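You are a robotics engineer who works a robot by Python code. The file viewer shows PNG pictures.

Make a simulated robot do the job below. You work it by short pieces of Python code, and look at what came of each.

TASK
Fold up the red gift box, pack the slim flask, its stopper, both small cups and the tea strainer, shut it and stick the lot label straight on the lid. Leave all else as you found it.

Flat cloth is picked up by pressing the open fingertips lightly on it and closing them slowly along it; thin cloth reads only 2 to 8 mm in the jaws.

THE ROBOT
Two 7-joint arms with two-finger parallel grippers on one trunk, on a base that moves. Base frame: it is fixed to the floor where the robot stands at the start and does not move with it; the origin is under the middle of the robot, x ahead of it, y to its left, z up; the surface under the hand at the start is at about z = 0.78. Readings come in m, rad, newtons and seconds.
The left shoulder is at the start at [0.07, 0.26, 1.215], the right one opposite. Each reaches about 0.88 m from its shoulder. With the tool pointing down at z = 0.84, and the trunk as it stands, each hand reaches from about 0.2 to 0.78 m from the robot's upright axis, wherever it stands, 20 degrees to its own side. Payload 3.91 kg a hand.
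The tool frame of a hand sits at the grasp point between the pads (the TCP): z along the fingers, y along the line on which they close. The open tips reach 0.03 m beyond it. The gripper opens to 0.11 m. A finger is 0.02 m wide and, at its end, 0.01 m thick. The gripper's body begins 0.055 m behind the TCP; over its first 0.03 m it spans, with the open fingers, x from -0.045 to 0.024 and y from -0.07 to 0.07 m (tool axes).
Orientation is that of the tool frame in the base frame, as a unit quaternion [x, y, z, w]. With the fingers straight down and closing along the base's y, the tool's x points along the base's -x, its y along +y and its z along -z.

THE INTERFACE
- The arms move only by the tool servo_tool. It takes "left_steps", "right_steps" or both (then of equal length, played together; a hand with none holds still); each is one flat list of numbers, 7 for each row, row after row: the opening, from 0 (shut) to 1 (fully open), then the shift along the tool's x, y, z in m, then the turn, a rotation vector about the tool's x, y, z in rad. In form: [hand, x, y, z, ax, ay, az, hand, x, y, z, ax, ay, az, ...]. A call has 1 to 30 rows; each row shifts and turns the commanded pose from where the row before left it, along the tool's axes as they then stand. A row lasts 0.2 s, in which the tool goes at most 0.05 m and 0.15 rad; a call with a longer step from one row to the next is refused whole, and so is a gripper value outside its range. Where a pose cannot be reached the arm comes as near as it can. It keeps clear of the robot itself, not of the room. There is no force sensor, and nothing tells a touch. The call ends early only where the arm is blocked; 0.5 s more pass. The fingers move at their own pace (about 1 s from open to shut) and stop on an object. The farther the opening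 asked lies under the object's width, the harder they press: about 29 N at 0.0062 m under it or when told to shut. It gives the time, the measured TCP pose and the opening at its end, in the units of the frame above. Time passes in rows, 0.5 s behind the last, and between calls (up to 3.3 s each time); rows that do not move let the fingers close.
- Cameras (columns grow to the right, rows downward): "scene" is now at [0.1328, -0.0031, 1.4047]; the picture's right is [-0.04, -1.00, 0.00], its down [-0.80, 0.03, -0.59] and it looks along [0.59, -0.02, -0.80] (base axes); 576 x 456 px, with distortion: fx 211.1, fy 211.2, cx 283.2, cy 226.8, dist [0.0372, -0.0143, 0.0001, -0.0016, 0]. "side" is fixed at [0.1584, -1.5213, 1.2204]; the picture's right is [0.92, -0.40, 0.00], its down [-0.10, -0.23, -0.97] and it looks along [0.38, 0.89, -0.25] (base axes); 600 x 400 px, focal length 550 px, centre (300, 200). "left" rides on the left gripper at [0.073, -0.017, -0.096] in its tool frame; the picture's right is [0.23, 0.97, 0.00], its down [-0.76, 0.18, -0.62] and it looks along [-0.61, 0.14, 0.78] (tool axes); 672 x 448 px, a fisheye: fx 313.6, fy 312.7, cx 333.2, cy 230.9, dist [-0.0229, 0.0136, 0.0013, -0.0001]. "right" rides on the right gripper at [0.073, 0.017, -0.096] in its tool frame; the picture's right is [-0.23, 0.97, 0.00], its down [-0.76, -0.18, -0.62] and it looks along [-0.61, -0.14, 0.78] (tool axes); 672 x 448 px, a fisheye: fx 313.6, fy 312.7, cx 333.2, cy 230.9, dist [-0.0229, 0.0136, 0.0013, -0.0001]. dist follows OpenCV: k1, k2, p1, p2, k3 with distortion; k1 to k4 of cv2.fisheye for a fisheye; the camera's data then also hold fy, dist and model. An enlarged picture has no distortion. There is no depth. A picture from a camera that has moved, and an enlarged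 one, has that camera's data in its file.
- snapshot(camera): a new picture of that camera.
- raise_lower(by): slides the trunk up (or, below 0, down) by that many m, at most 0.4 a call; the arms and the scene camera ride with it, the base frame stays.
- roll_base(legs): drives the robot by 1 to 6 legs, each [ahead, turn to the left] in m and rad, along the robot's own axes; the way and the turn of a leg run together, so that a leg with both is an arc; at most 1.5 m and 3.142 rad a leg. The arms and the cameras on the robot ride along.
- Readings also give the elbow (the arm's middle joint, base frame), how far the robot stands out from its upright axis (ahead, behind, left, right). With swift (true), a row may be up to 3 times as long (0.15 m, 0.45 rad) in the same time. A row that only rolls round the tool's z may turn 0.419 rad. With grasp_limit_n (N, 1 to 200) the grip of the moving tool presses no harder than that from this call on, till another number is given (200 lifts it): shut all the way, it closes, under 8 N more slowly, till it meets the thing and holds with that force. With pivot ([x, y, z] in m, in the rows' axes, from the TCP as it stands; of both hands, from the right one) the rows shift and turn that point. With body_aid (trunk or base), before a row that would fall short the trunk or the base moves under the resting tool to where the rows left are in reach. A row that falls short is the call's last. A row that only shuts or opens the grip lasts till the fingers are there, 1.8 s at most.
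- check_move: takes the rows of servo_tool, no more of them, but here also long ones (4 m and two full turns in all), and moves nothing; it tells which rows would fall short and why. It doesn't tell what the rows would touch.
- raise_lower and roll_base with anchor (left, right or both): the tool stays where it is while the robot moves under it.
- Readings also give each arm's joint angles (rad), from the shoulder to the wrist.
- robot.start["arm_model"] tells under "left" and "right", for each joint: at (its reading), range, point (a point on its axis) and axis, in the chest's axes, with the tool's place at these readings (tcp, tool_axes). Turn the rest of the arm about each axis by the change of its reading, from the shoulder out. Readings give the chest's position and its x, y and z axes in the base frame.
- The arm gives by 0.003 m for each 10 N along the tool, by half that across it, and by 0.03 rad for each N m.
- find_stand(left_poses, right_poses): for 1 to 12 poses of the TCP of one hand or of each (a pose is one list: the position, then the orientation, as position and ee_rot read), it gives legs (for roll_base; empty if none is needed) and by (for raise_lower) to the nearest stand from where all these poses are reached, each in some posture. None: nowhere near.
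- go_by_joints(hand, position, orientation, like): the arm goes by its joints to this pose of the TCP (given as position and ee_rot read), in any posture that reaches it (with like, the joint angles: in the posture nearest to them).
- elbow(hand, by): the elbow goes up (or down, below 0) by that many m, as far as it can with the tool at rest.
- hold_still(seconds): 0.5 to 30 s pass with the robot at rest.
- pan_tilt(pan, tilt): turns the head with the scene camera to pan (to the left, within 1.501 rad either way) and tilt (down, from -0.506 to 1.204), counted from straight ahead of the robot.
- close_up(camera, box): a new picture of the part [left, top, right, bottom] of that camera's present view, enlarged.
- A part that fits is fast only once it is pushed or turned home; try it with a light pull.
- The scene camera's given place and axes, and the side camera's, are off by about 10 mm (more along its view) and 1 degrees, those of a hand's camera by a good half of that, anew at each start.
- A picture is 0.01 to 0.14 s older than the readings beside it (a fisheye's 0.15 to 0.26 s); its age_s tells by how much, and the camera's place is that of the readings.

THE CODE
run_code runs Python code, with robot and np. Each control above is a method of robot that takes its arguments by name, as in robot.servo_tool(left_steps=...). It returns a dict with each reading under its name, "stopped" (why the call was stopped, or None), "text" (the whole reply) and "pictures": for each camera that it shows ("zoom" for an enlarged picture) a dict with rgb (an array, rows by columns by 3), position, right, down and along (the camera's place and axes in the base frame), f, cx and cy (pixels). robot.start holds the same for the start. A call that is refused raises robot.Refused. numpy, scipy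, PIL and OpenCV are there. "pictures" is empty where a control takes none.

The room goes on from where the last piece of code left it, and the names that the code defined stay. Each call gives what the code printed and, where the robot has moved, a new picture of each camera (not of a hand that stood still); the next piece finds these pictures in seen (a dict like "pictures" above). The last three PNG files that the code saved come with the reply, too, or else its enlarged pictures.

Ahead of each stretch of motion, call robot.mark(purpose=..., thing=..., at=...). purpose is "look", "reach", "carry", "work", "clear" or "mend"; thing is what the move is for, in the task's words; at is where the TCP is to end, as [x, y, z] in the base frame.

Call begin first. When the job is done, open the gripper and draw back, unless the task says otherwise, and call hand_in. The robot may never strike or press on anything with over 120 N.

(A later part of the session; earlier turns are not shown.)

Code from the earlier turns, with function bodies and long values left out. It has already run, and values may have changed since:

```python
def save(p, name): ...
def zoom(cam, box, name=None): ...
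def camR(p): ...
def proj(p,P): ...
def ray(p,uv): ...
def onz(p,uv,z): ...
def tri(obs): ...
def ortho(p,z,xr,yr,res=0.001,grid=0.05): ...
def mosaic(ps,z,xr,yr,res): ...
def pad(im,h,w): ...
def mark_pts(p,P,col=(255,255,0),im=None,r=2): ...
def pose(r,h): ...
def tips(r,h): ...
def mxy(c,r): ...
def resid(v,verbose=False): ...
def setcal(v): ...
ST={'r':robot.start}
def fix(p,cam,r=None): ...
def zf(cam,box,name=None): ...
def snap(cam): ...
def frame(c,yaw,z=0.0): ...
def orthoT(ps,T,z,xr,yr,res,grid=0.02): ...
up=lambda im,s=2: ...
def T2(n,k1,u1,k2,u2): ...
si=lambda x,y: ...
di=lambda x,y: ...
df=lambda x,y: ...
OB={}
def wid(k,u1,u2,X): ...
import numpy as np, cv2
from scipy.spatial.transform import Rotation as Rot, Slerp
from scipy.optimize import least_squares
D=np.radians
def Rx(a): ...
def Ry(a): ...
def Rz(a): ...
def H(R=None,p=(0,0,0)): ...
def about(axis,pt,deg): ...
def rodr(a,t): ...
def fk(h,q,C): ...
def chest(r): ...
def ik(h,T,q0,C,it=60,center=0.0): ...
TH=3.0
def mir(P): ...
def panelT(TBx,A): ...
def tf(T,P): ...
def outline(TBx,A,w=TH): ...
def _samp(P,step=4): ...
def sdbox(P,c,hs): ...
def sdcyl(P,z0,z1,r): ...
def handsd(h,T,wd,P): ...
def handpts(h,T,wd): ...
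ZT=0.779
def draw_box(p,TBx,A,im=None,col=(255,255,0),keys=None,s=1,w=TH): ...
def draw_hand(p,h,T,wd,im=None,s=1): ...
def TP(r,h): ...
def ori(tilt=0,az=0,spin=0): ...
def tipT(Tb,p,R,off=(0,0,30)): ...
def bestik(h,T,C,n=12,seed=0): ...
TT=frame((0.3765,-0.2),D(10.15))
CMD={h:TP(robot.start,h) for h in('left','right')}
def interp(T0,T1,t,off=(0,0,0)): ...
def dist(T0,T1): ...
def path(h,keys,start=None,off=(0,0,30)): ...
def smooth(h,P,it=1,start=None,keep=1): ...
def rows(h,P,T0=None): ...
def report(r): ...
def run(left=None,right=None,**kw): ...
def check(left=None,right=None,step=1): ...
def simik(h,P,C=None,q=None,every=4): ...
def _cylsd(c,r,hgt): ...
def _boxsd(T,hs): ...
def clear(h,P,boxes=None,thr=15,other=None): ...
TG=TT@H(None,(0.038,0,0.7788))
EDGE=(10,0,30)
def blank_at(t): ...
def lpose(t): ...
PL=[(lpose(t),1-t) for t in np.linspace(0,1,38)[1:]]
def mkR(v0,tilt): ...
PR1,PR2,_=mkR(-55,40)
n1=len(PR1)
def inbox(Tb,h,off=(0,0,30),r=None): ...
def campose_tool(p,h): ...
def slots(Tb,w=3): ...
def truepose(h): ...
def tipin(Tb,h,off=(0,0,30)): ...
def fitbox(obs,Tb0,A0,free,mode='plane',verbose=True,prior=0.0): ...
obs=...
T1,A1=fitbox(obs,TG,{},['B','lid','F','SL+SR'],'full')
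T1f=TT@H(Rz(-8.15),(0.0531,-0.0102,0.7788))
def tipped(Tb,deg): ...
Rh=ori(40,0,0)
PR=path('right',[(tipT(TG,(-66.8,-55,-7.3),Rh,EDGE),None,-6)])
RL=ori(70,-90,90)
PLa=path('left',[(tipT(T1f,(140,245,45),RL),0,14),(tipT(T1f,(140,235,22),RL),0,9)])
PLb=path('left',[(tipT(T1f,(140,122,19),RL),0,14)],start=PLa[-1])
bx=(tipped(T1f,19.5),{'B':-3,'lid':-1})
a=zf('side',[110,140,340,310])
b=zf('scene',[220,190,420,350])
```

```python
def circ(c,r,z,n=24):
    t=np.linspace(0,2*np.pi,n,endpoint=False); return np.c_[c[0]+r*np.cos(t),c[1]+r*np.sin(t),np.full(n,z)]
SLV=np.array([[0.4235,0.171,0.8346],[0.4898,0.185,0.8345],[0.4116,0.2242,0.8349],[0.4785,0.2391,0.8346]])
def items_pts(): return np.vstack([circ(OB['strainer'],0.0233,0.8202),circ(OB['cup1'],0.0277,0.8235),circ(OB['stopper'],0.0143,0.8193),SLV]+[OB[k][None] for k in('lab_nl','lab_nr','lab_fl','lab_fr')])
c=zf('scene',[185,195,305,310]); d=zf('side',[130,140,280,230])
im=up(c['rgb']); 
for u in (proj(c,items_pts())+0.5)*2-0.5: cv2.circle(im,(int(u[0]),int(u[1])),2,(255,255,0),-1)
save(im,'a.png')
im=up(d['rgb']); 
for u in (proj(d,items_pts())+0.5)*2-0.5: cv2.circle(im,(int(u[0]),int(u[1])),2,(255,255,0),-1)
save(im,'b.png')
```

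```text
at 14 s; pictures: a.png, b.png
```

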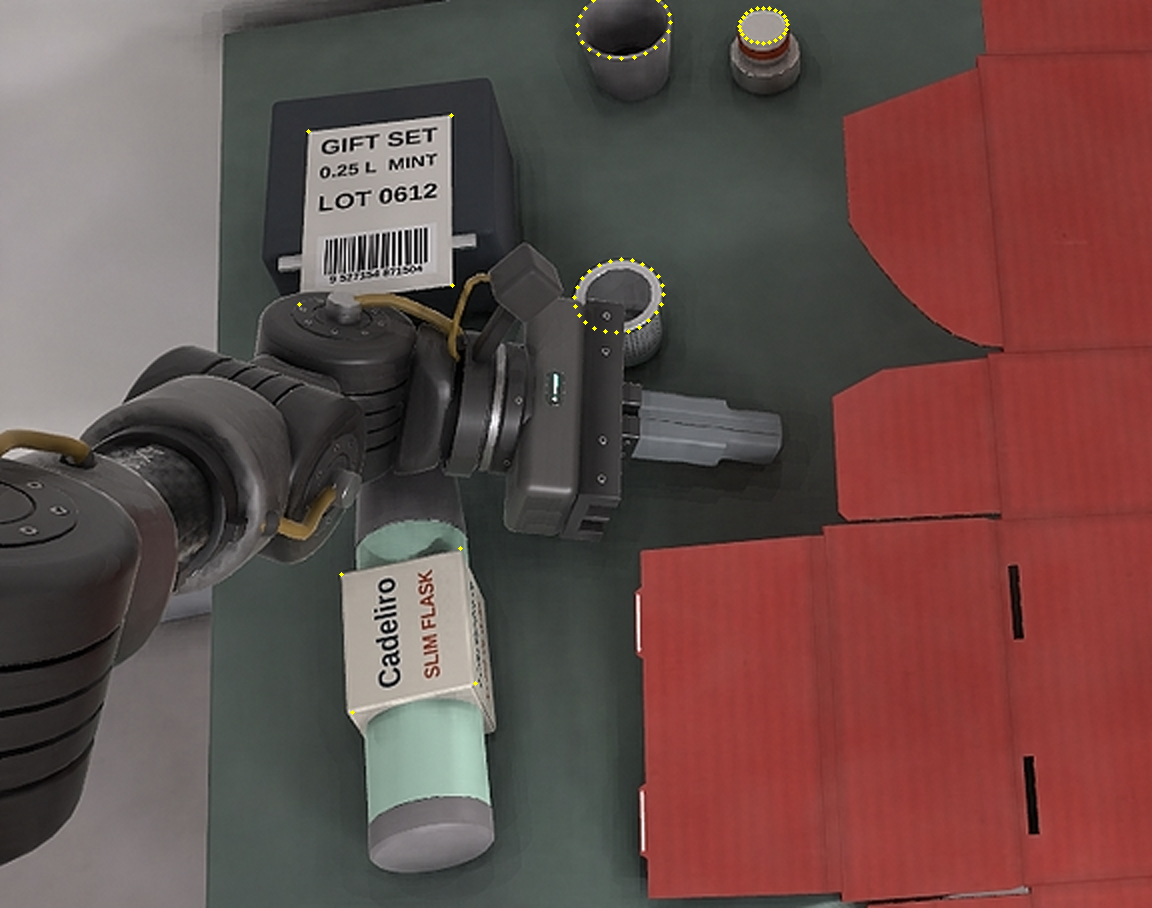

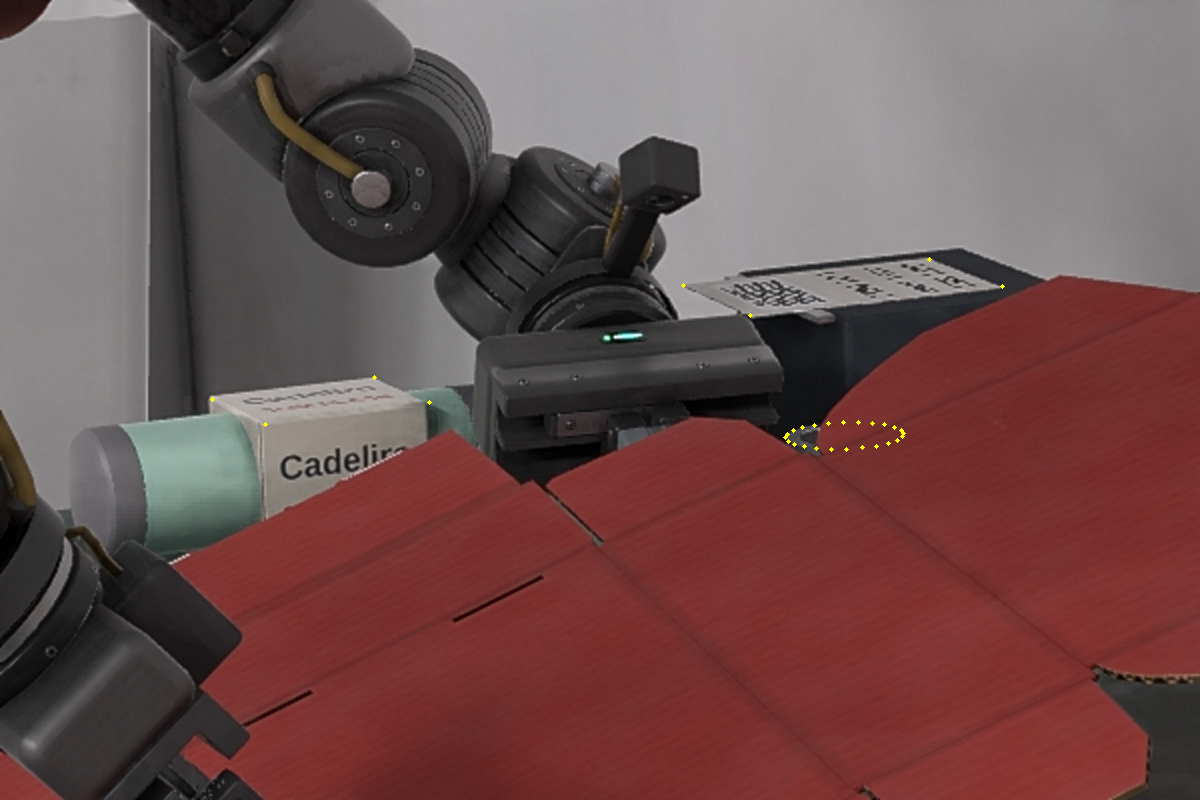

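```python
lib4=r'''
def handsd(h,T,wd,P):
    P=(P-T[:3,3])@T[:3,:3]; o={}; w=wd/2; s=-1 if h=='left' else 1
    for n,sg in(('f+',1),('f-',-1)):
        o[n]=np.minimum.reduce([sdbox(P,(0,sg*(w+0.005),0.0155),(0.01,0.005,0.015)),sdbox(P,(0,sg*(w+0.007),-0.02),(0.011,0.007,0.022)),sdbox(P,(0,sg*(w+0.0075),-0.051),(0.012,0.0085,0.009))])
    o['body']=np.minimum(sdbox(P,(0,0,-0.076),(0.024,0.059,0.021)),sdbox(P,(-0.034,0,-0.075),(0.011,0.021,0.019)))
    o['cam']=np.minimum(np.linalg.norm(P-(0.085,s*0.02,-0.111),axis=1)-0.024,sdbox(P,(0.055,s*0.013,-0.125),(0.025,0.014,0.02)))
    o['wrist']=np.minimum(sdcyl(P,-0.16,-0.097,0.035),np.linalg.norm(P-(0,0,-0.19),axis=1)-0.051)
    return o
_g=np.array([[a,b,c] for a in(-1,0,1) for b in(-1,-.5,0,.5,1) for c in(-1,0,1)],float); _gs=_g[np.abs(_g).sum(1)>0]; _gs=_gs/np.linalg.norm(_gs,axis=1,keepdims=True)
def handpts(h,T,wd):
    g=_g; w=wd/2; s=-1 if h=='left' else 1; o={}
    for n,sg in(('f+',1),('f-',-1)):
        o[n]=np.vstack([g*(0.01,0.005,0.015)+(0,sg*(w+0.005),0.0155),g*(0.011,0.007,0.022)+(0,sg*(w+0.007),-0.02),g*(0.012,0.0085,0.009)+(0,sg*(w+0.0075),-0.051)])
    o['body']=np.vstack([g*(0.024,0.059,0.021)+(0,0,-0.076),g*(0.011,0.021,0.019)+(-0.034,0,-0.075)])
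    o['cam']=_gs*0.024+(0.085,s*0.02,-0.111)
    a=np.linspace(0,2*np.pi,16,endpoint=False); o['wrist']=np.vstack([np.c_[.035*np.cos(a),.035*np.sin(a),np.full(16,z)] for z in(-.11,-.135)]+[_gs*0.051+(0,0,-0.19)])
    return {k:tf(T,v) for k,v in o.items()}
'''
open('lib4.py','w').write(lib4); exec(lib4)
bx=(tipped(T1f,20.5),{'B':-2,'lid':-1})
RL=ori(78,-90,90)
PLb=path('left',[(tipT(T1f,(140,205,34),RL),0,12),(tipT(T1f,(140,132,35),RL),0,14)])
clear('left',PLb,bx,thr=20)
def wallpose(th,r=68,v=132,roll=0,R0=RL):
    "left tip with its top front corner on the back wall's outer face"
    t=D(th); c=np.array([81.3+r*np.cos(t)+1.5*np.sin(t),v,1.5+r*np.sin(t)-1.5*np.cos(t)])
    R=Ry(-roll)@R0
    cor=max([(10,10,30),(10,-10,30)],key=lambda o:(R0@o)@[-1,0,1])
    return tipT(T1f,c,R,cor)
print(inbox(T1f,'left',r={'left_position':wallpose(40)[:3,3],'left_ee_rot':Rot.from_matrix(wallpose(40)[:3,:3]).as_quat()}))
ths=np.arange(45,126,8.0)
PLc=[(wallpose(t,roll=max(0,t-80)*0.9),0) for t in ths]
BXc=[(T1f,{'B':t,'BL':14}) for t in ths]
Rh2=ori(40,0,0)
hold=tipT(T1f,(18,50,-1),Rh2,EDGE)
clear('left',PLc,BXc,thr=20,other=[(hold,0.9)]); clear('right',[(hold,0.9)]*len(ths),BXc,thr=20)
PRh=path('right',[(tipT(T1f,(-55,-45,25),Rh2,EDGE),None,12),(tipT(T1f,(10,40,50),Rh2,EDGE),None,25),(hold,None,8)])
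for dz in(-0.08,):
    C=chest(ST['r']); C[2,3]+=dz; simik('left',PLb+PLc,C); simik('right',PRh,C)
```

```text
left gaps: {'f+/table': (16.1, 0), 'f-/table': (16.1, 0), 'body/table': (7.7, 2), 'wrist/flask': (-12.4, 4), 'wrist/disp': (15.3, 2), 'body/strainer': (-1.2, 0), 'body/IL': (11.7, 8), 'f+/BL': (10.9, 8), 'f-/BL': (15.8, 8), 'body/BL': (3.6, 8), 'body/SL': (7.5, 8), 'body/ML': (11.6, 8)}
[144.3552 134.0791  34.279 ]
left gaps: {'body/table': (12.4, 0), 'wrist/flask': (-0.7, 10), 'f+/B': (0.8, 4), 'f-/B': (7.3, 0), 'f+/BL': (0.1, 0), 'f-/BL': (7.3, 0), 'body/BL': (10.0, 0), 'f+/lid': (12.6, 0), 'f-/lid': (12.7, 0), 'f+/DL': (11.3, 0), 'f-/DL': (11.2, 0), 'body/ML': (11.6, 10), 'body/IL': (11.6, 10), 'body/SL': (13.8, 10)}
right gaps: {'f+/table': (-1.6, 0), 'f-/table': (-1.6, 0), 'f+/floor': (-3.5, 0), 'f-/floor': (-3.5, 0), 'body/lid': (4.5, 10), 'wrist/lid': (11.6, 10), 'wrist/T': (10.0, 10)}
   0 0.000 [ 1.03  0.35 -2.13  0.93  0.43  0.76 -1.91] elbow [0.37 0.36 1.08]
   4 0.000 [ 0.96  0.27 -2.01  0.84  0.42  0.81 -1.93] elbow [0.37 0.33 1.06]
   8 0.000 [ 0.95  0.17 -1.97  0.78  0.36  0.78 -1.95] elbow [0.37 0.3  1.06]
   12 0.000 [ 1.    0.27 -2.    1.04  0.33  0.63 -2.  ] elbow [0.38 0.33 1.07]
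   16 0.000 [ 1.02  0.34 -2.07  1.27  0.42  0.42 -2.36] elbow [0.37 0.36 1.08]
   19 0.000 [ 0.99  0.34 -2.15  1.35  0.56  0.3  -2.75] elbow [0.36 0.36 1.07]
   0 0.000 [ 0.62  0.86 -2.05  2.2   1.13 -1.06  0.69] elbow [ 0.21 -0.53  1.06]
   4 0.000 [ 0.23  0.65 -1.42  2.25  1.44 -1.2  -0.02] elbow [ 0.15 -0.47  0.98]
   8 0.000 [-0.05 -0.03 -0.63  2.15  1.43 -1.15 -0.97] elbow [ 0.08 -0.23  0.91]
   12 0.000 [-0.1   0.04 -0.63  2.06  1.06 -1.12 -0.56] elbow [ 0.06 -0.26  0.9 ]
   15 0.000 [-0.12  0.07 -0.62  1.99  0.88 -1.08 -0.35] elbow [ 0.05 -0.27  0.91]
at 14 s; pictures: none, as the robot has not moved
```

```python
RL=ori(76,-90,90)
PLb=path('left',[(tipT(T1f,(138,190,25),ori(70,-90,90)),0,12),(tipT(T1f,(139,160,29),ori(73,-90,90)),0,12),(tipT(T1f,(140,133,33),RL),0,10)])
clear('left',PLb,bx,thr=12)
def wallpose(th,r=68,v=132,roll=0,e=14):
    t=D(th); c=np.array([81.3+r*np.cos(t)+1.5*np.sin(t),v,1.5+r*np.sin(t)-1.5*np.cos(t)])
    R0=ori(90-e,-90,90); R=Ry(-roll)@R0
    cor=max([(10,10,30),(10,-10,30)],key=lambda o:(R0@o)@[-1,0,1])
    return tipT(T1f,c,R,cor)
ths=np.arange(45,126,8.0)
PLc=[(wallpose(t,roll=max(0,t-80)*0.9),0) for t in ths]
BXc=[(T1f,{'B':t,'BL':14}) for t in ths]
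for az,v0 in((20,45),(30,45)):
    Rh2=Rz(az)@ori(45,0,0)
    hold=tipT(T1f,(8,v0,-1),Rh2,EDGE)
    PRh=path('right',[(tipT(T1f,(-55,-45,25),interp(H(ori(40,0,0)),H(Rh2),0.4)[:3,:3],EDGE),None,12),(tipT(T1f,(2,v0-10,50),Rh2,EDGE),None,25),(hold,None,8)])
    clear('left',PLc,BXc,thr=12,other=[(hold,0.9)]); clear('right',[(hold,0.9)]*len(ths),BXc,thr=12)
    C=chest(ST['r']); C[2,3]-=0.06; simik('right',PRh,C)
simik('left',PLb+PLc,C)
```

```text
left gaps: {'body/table': (9.7, 0), 'wrist/flask': (-2.6, 5), 'body/strainer': (-0.5, 0), 'body/IL': (11.5, 8), 'body/BL': (3.1, 9), 'body/SL': (7.5, 9), 'f+/BL': (10.3, 9), 'body/ML': (11.6, 9)}
left gaps: {'wrist/flask': (6.0, 10), 'f+/B': (0.8, 7), 'f-/B': (7.3, 0), 'f+/BL': (-0.9, 0), 'f-/BL': (7.3, 0), 'body/BL': (10.2, 0), 'f+/DL': (11.1, 0), 'f-/DL': (10.9, 0)}
right gaps: {'f+/table': (-1.6, 0), 'f-/table': (-1.6, 0), 'f+/floor': (-3.2, 0), 'f-/floor': (-3.4, 10)}
   0 0.000 [ 0.64  0.87 -2.09  2.13  1.01 -0.99  0.81] elbow [ 0.22 -0.53  1.08]
   4 0.000 [ 0.61  0.86 -1.93  2.18  0.91 -1.04  0.75] elbow [ 0.22 -0.53  1.08]
   8 0.000 [ 0.72  0.78 -1.84  2.12  0.52 -1.03  0.97] elbow [ 0.26 -0.5   1.08]
   12 0.000 [ 0.65  0.74 -1.78  2.02  0.5  -0.97  0.96] elbow [ 0.25 -0.49  1.06]
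   14 0.000 [ 0.62  0.72 -1.76  1.97  0.49 -0.94  0.95] elbow [ 0.24 -0.49  1.05]
left gaps: {'wrist/flask': (6.0, 10), 'f+/B': (0.8, 7), 'f-/B': (7.3, 0), 'f+/BL': (-0.9, 0), 'f-/BL': (7.3, 0), 'body/BL': (10.2, 0), 'f+/DL': (11.1, 0), 'f-/DL': (10.9, 0)}
right gaps: {'f+/table': (-1.6, 0), 'f-/table': (-1.6, 0), 'f+/floor': (-3.0, 10), 'f-/floor': (-3.4, 0), 'body/lid': (10.0, 10)}
   0 0.000 [ 0.65  0.88 -2.1   2.13  0.98 -0.98  0.83] elbow [ 0.22 -0.53  1.09]
   4 0.000 [ 0.69  0.91 -1.97  2.18  0.72 -0.96  0.88] elbow [ 0.22 -0.54  1.1 ]
   8 0.000 [ 0.83  0.83 -1.89  2.11  0.29 -0.87  1.09] elbow [ 0.27 -0.52  1.11]
   12 0.000 [ 0.74  0.8  -1.83  2.01  0.29 -0.82  1.05] elbow [ 0.26 -0.51  1.09]
   14 0.000 [ 0.7   0.78 -1.8   1.96  0.3  -0.79  1.03] elbow [ 0.25 -0.5   1.08]
   0 0.000 [ 1.01  0.31 -2.15  0.86  0.41  0.76 -1.91] elbow [0.37 0.35 1.09]
   4 0.000 [ 0.99  0.24 -2.08  0.84  0.34  0.73 -1.95] elbow [0.37 0.32 1.09]
   8 0.000 [ 0.93  0.16 -1.98  0.72  0.32  0.79 -1.97] elbow [0.37 0.29 1.07]
   12 0.000 [ 0.97  0.22 -1.99  0.91  0.31  0.69 -2.  ] elbow [0.37 0.31 1.08]
   16 0.000 [ 1.    0.31 -2.05  1.18  0.36  0.47 -2.24] elbow [0.37 0.35 1.09]
   20 0.000 [ 0.95  0.33 -2.15  1.31  0.56  0.28 -2.76] elbow [0.36 0.36 1.08]
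at 14 s; pictures: none, as the robot has not moved
```

```python
PLb=path('left',[(tipT(T1f,(135,222,25),ori(69,-90,90)),0,12),(tipT(T1f,(136,190,26),ori(69,-90,90)),0,12),(tipT(T1f,(139,160,29),ori(71,-90,90)),0,12),(tipT(T1f,(140,134,33),RL),0,10)])
robot.mark(purpose='reach',thing='red gift box: back wall, from beneath',at=[float(x) for x in PLb[-1][0][:3,3]])
r=robot.raise_lower(by=-0.06,anchor='both'); report(r)
clear('left',PLb,bx,thr=12); check(left=PLb+PLc)
a=zf('side',[110,140,340,310]); save(draw_box(a,*bx,s=2),'a.png')
```

```text
t=15.3 stopped=None chest z 1.308
 left pos [0.5605 0.066  0.8123] err(mm) [-0.8 -1.2  1.2] rot(deg) [-0.1  0.1  0.2] w 0.0000 q [ 0.99  0.33 -2.08  0.86  0.33  0.79 -1.98] elbow [0.37 0.36 1.09]
 right pos [ 0.3448 -0.2622  0.8014] err(mm) [-1.6 -0.9  0.5] rot(deg) [-0.2 -0.1  0.2] w 0.0990 q [ 0.64  0.86 -2.12  2.11  1.01 -0.98  0.85] elbow [ 0.22 -0.53  1.09]
left gaps: {'body/table': (9.9, 10), 'wrist/flask': (-2.1, 0), 'body/strainer': (1.4, 0), 'body/IL': (9.9, 4), 'f+/BL': (10.6, 10), 'body/BL': (4.1, 10), 'body/SL': (7.7, 10), 'body/ML': (11.7, 10)}
22 rows: every row is in reach
at 15 s; pictures: scene, side, a.png
```

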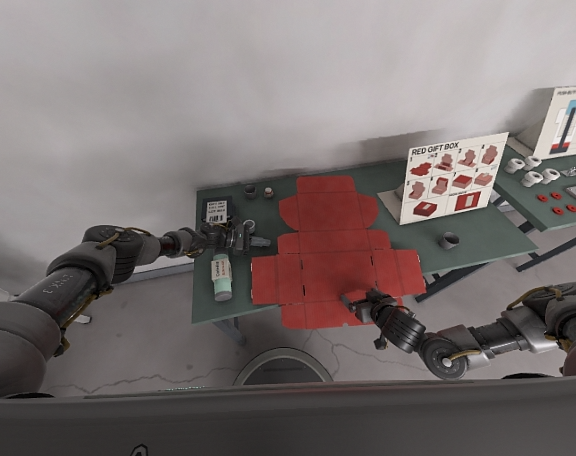

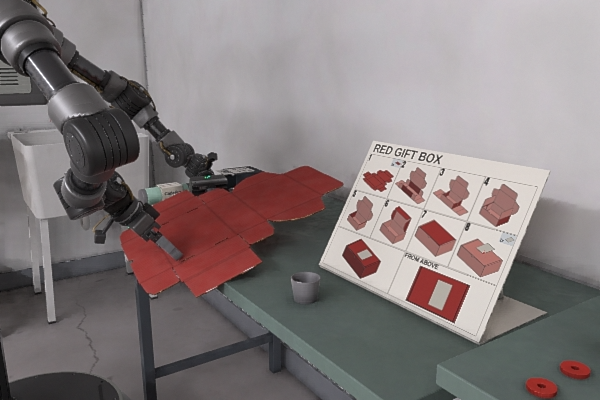

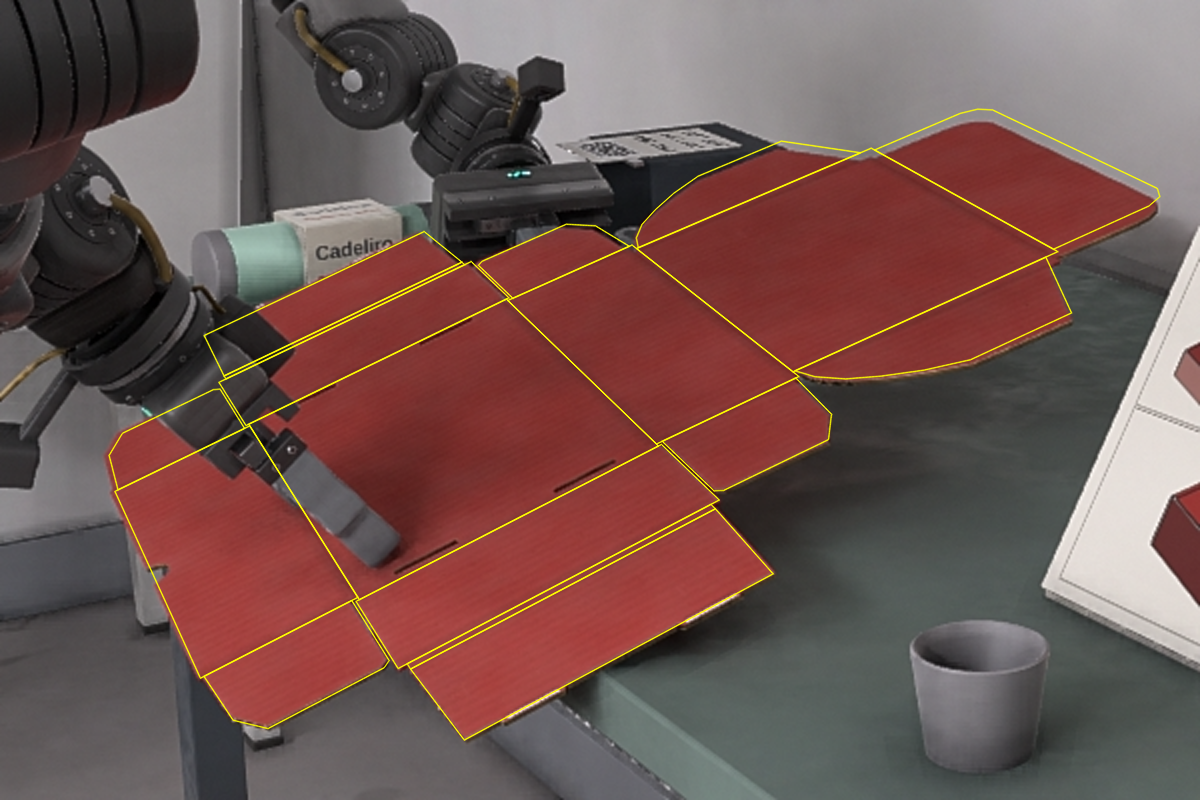

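```python
PLb=path('left',[(tipT(T1f,(136,222,26),ori(69,-90,90)),0,12),(tipT(T1f,(137,190,26),ori(69,-90,90)),0,12),(tipT(T1f,(141,160,29),ori(71,-90,90)),0,12),(tipT(T1f,(144,133,33),RL),0,10),(tipT(T1f,(144,133,38),RL),0,10)])
Rh2=Rz(20)@ori(45,0,0); hold=tipT(T1f,(8,45,-1),Rh2,EDGE)
Tc=np.linalg.inv(T1f)@CMD['right']; p0=tf(Tc,np.array(EDGE)/1e3)*1e3
PRh=path('right',[(tipT(T1f,p0+(0,0,8),Tc[:3,:3],EDGE),None,-3),(tipT(T1f,(-55,-35,25),interp(Tc,H(Rh2),0.4)[:3,:3],EDGE),None,15),(tipT(T1f,(2,38,42),Rh2,EDGE),None,22),(tipT(T1f,(5,45,26),Rh2,EDGE),None,8),(hold,None,5)])
clear('right',PRh[4:-7],(tipped(T1f,15),{}),thr=10)
check(right=PRh)
r=run(left=PLb)
a=zf('side',[110,140,340,310]); save(draw_box(a,*bx,s=2),'a.png')
```

```text
right gaps: {'f-/floor': (7.4, 8)}
20 rows: every row is in reach
t=18.2 stopped=None chest z 1.305
 left pos [ 0.5689 -0.0332  0.8244] err(mm) [0.1 0.4 0.3] rot(deg) [-0.2  0.3 -0.1] w 0.0000 q [ 0.92  0.13 -1.93  0.68  0.27  0.83 -2.01] elbow [0.37 0.28 1.07]
 right pos [ 0.3448 -0.2621  0.8012] err(mm) [-1.6 -0.8  0.3] rot(deg) [-0.2 -0.2  0. ] w 0.0991 q [ 0.64  0.87 -2.12  2.11  1.01 -0.98  0.84] elbow [ 0.22 -0.53  1.08]
at 18 s; pictures: scene, left, side, a.png
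```

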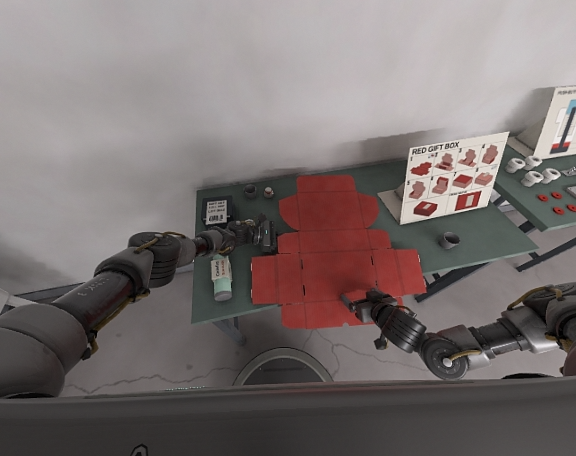

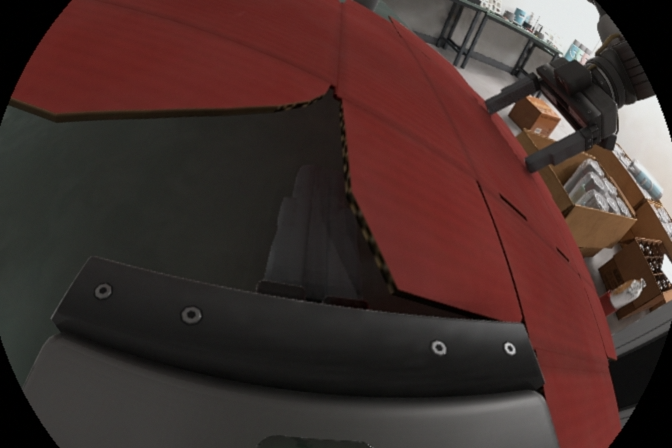

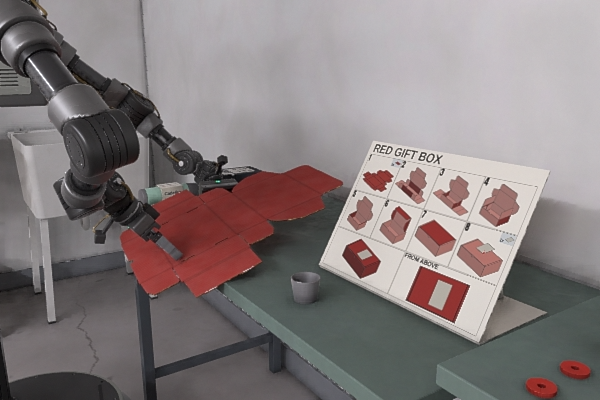

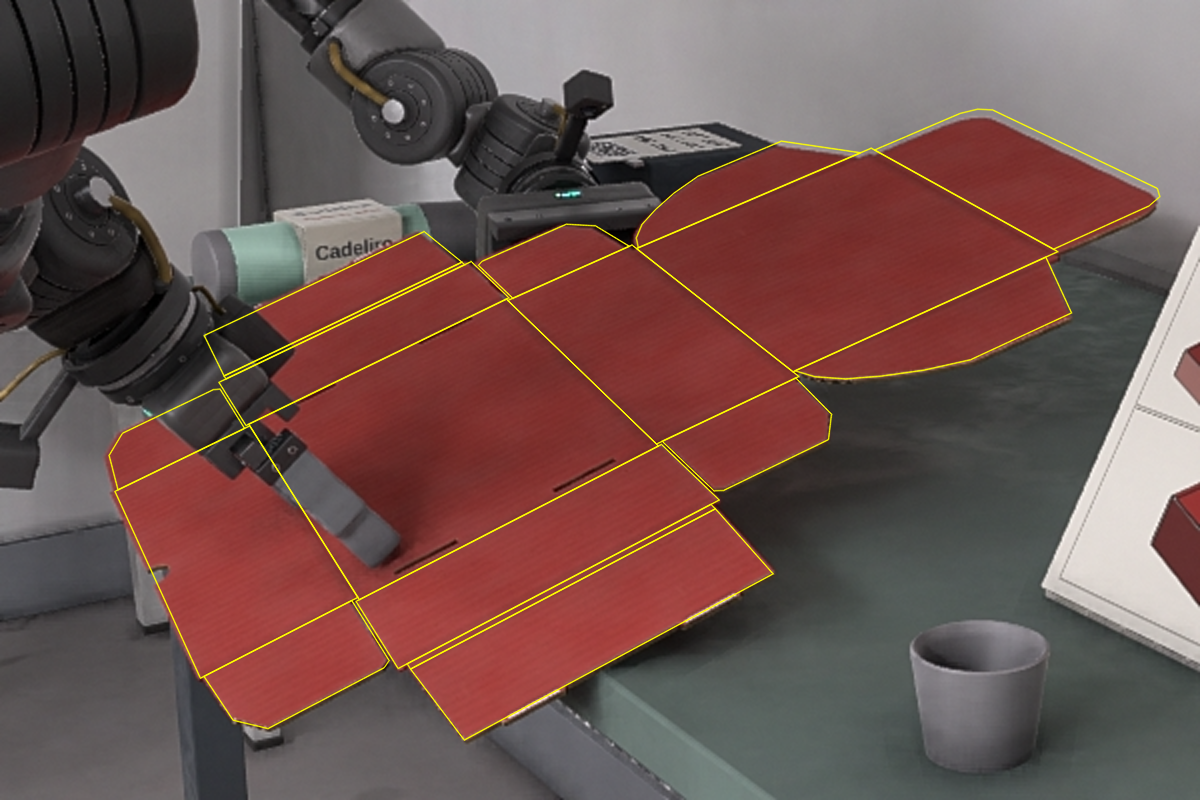

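```python
robot.mark(purpose='work',thing='red gift box: hold the floor down',at=[float(x) for x in hold[:3,3]])
PLw=[(CMD['left'],0)]*(len(PRh)-3)+path('left',[(tipT(T1f,(136,133,38),RL),0,-3)])
r=run(left=PLw,right=PRh)
print(tipin(T1f,'right',EDGE),tipin(T1f,'left'))
bx=(T1f,{'B':46,'BL':12})
a=zf('side',[110,90,340,310]); save(draw_box(a,*bx,s=2),'a.png')
b=zf('scene',[220,170,440,350]); save(draw_box(b,*bx,s=2),'b.png')
```

```text
t=22.6 stopped=None chest z 1.305
 left pos [ 0.5588 -0.0329  0.8214] err(mm) [-2.   1.  -2.7] rot(deg) [0.2 0.1 0.2] w 0.0000 q [ 0.93  0.16 -1.95  0.76  0.28  0.77 -2.02] elbow [0.37 0.29 1.07]
 right pos [ 0.4236 -0.1611  0.8128] err(mm) [-0.3 -0.4  6.7] rot(deg) [-0.1 -0.6 -0.1] w 0.0985 q [ 0.83  0.68 -2.08  1.99  0.63 -0.98  1.07] elbow [ 0.29 -0.48  1.08]
[ 8.0839 44.3446  5.6055] [134.27   133.3204  34.7426]
at 23 s; pictures: scene, right, left, side, a.png, b.png
```

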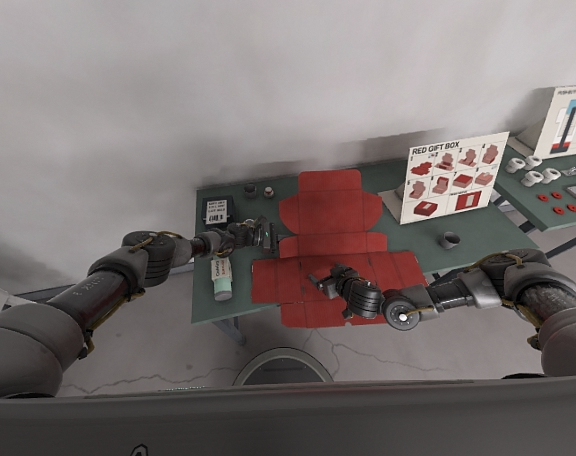

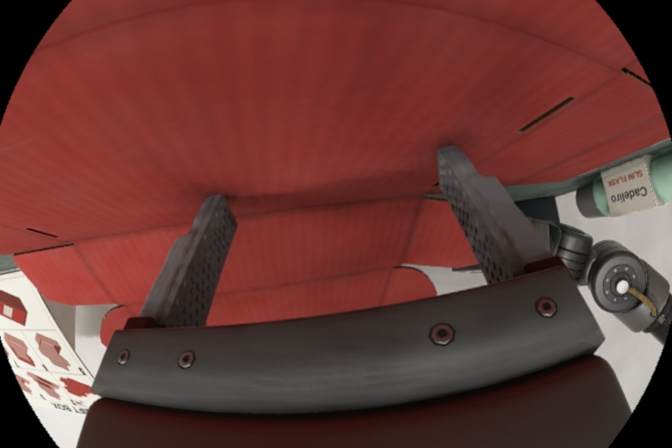

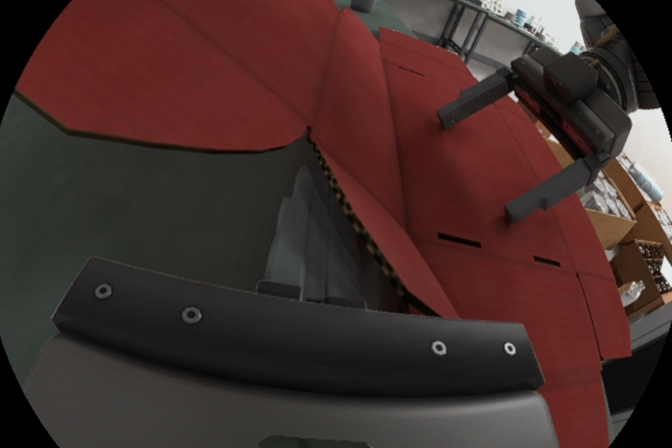

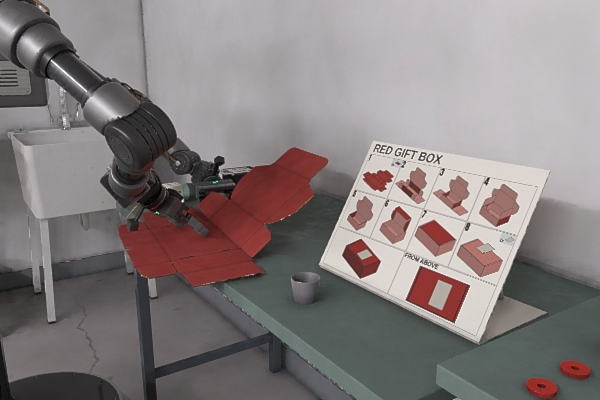

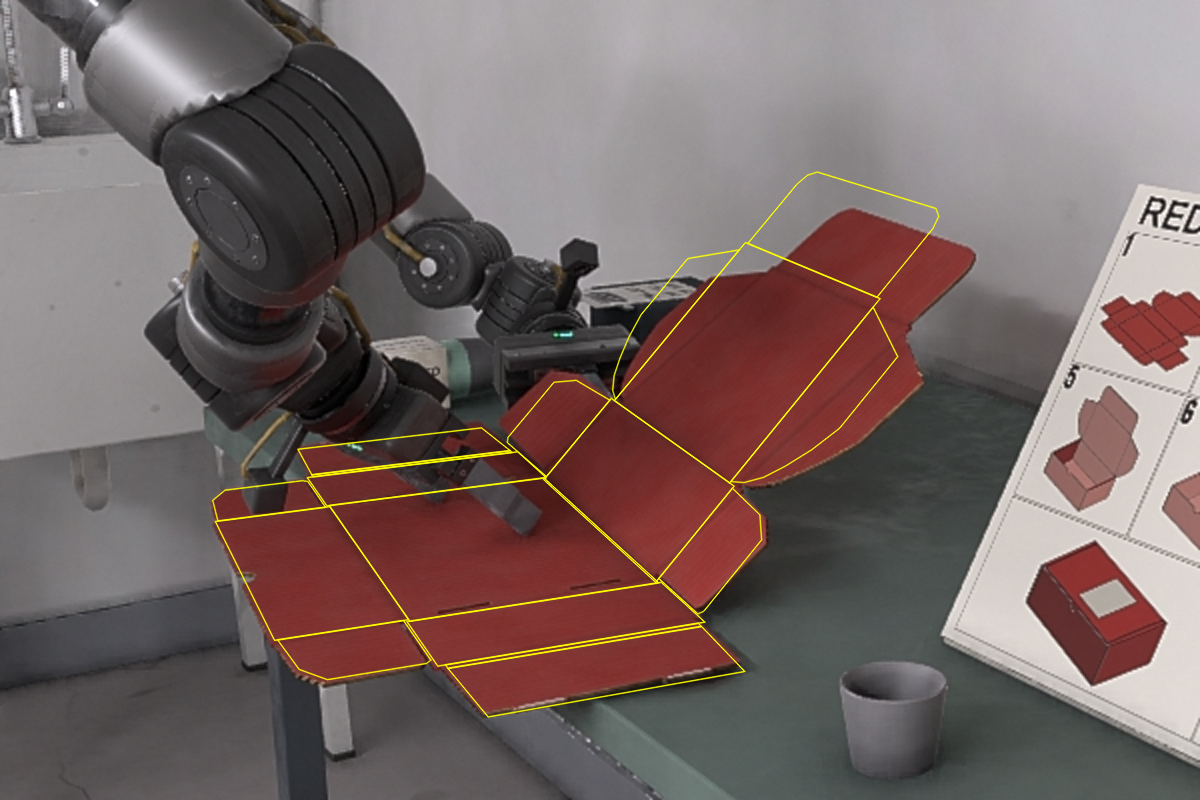

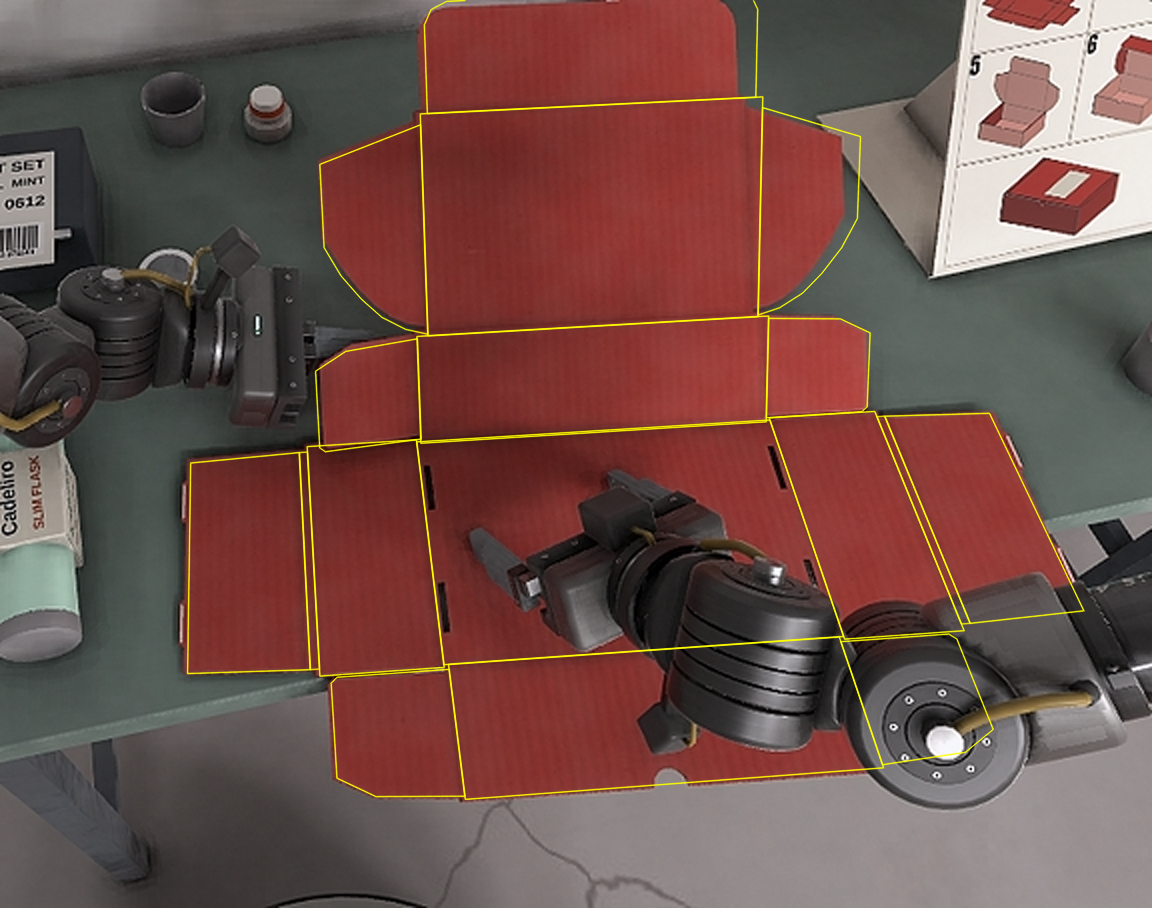

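```python
ths=np.linspace(52,106,10)
PLc=[(wallpose(t,r=63,v=132.5,roll=max(0,t-75)*0.9),0) for t in ths]
clear('left',PLc,[(T1f,{'B':t,'BL':16,'lid':-5}) for t in ths],thr=10)
robot.mark(purpose='work',thing='red gift box: fold the back wall up',at=[float(x) for x in PLc[-1][0][:3,3]])
r=run(left=PLc)
print(tipin(T1f,'right',EDGE),tipin(T1f,'left'))
bx=(T1f,{'B':103,'BL':16})
a=zf('side',[110,60,340,310]); save(draw_box(a,*bx,s=2),'a.png')
b=zf('scene',[220,150,440,350]); save(draw_box(b,*bx,s=2),'b.png')
```

```text
left gaps: {'f+/B': (1.0, 2), 'f-/B': (8.2, 0), 'f+/BL': (0.7, 0), 'f-/BL': (8.2, 0)}
t=25.2 stopped=None chest z 1.304
 left pos [ 0.5018 -0.035   0.8462] err(mm) [ 1.6 -0.9  2.4] rot(deg) [-0.5 -0.3  0.5] w 0.0000 q [ 1.    0.3  -2.15  1.23  0.53  0.35 -2.48] elbow [0.37 0.35 1.09]
 right pos [ 0.4235 -0.1618  0.8103] err(mm) [-0.4 -1.1  4.2] rot(deg) [ 0.4 -0.2  0.1] w 0.0985 q [ 0.83  0.69 -2.07  1.98  0.62 -0.97  1.09] elbow [ 0.29 -0.48  1.09]
[ 7.4086 45.919   6.8696] [ 81.4336 133.9043  59.8229]
at 25 s; pictures: scene, left, side, a.png, b.png
```

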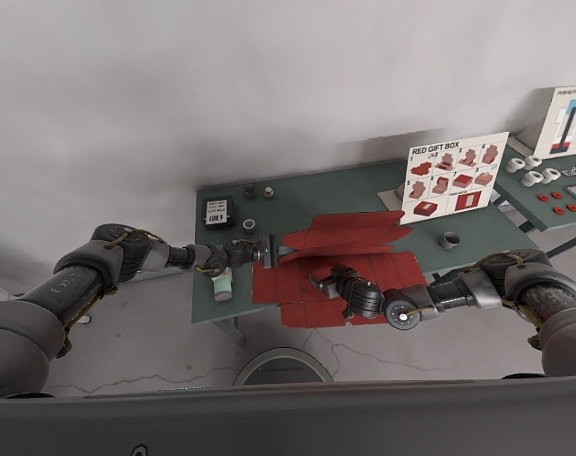

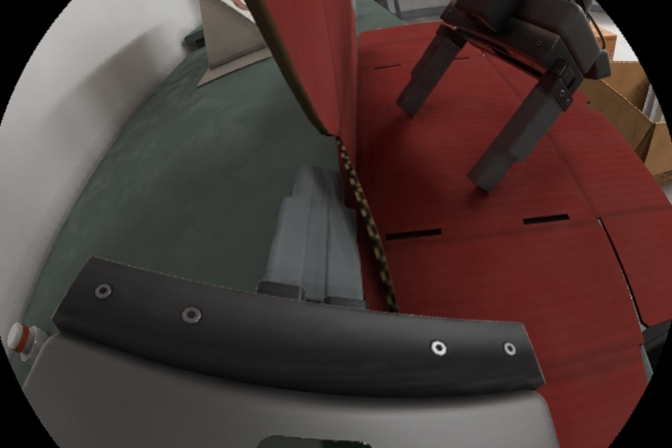

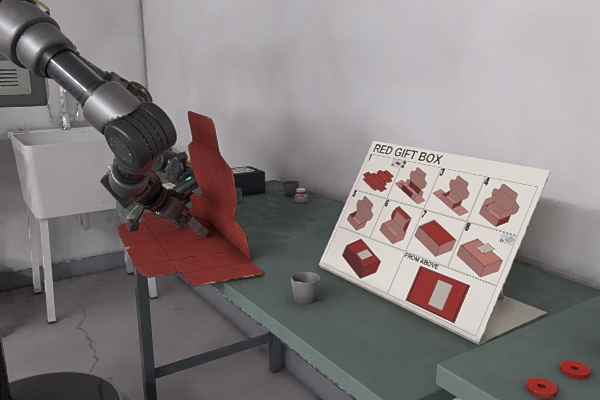

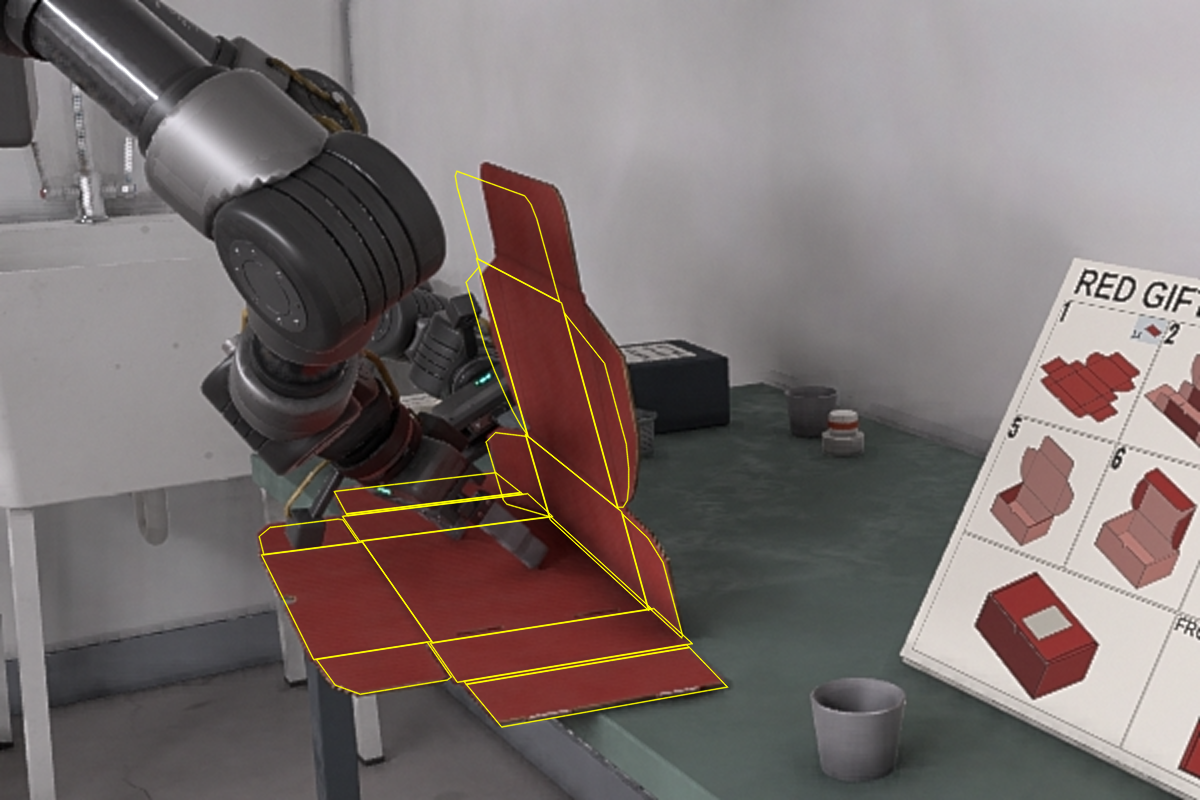

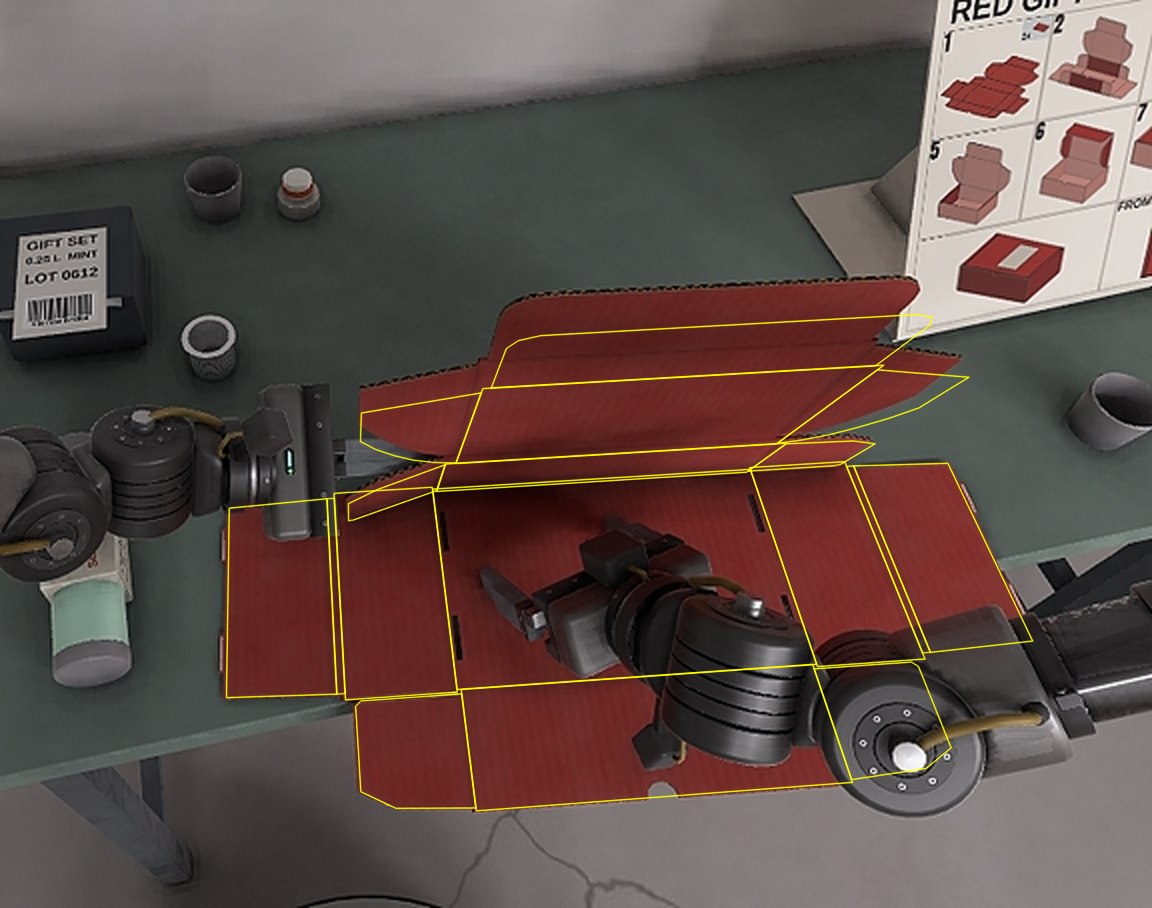

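```python
PLd=[(wallpose(t,r=63,v=132.5,roll=max(0,t-75)*0.9),0) for t in np.linspace(100,58,7)]
r=run(left=PLd)
print(tipin(T1f,'right',EDGE),tipin(T1f,'left'))
bx=(T1f,{'B':70,'BL':5,'lid':-6})
a=zf('side',[110,60,340,310]); save(draw_box(a,*bx,s=2),'a.png')
b=zf('scene',[220,150,440,350]); save(draw_box(b,*bx,s=2),'b.png')
```

```text
t=27.6 stopped=None chest z 1.304
 left pos [ 0.5509 -0.0324  0.8299] err(mm) [ 0.2 -0.  -0.6] rot(deg) [-0.2  0.2  0. ] w 0.0000 q [ 0.95  0.2  -1.98  0.85  0.31  0.72 -2.  ] elbow [0.37 0.3  1.08]
 right pos [ 0.4243 -0.1617  0.8117] err(mm) [ 0.4 -1.   5.6] rot(deg) [ 0.1 -0.4  0.1] w 0.0985 q [ 0.83  0.68 -2.08  1.98  0.62 -0.97  1.09] elbow [ 0.29 -0.48  1.08]
[ 7.4322 44.8711  4.5551] [125.4815 135.6904  42.5503]
at 28 s; pictures: scene, left, side, a.png, b.png
```

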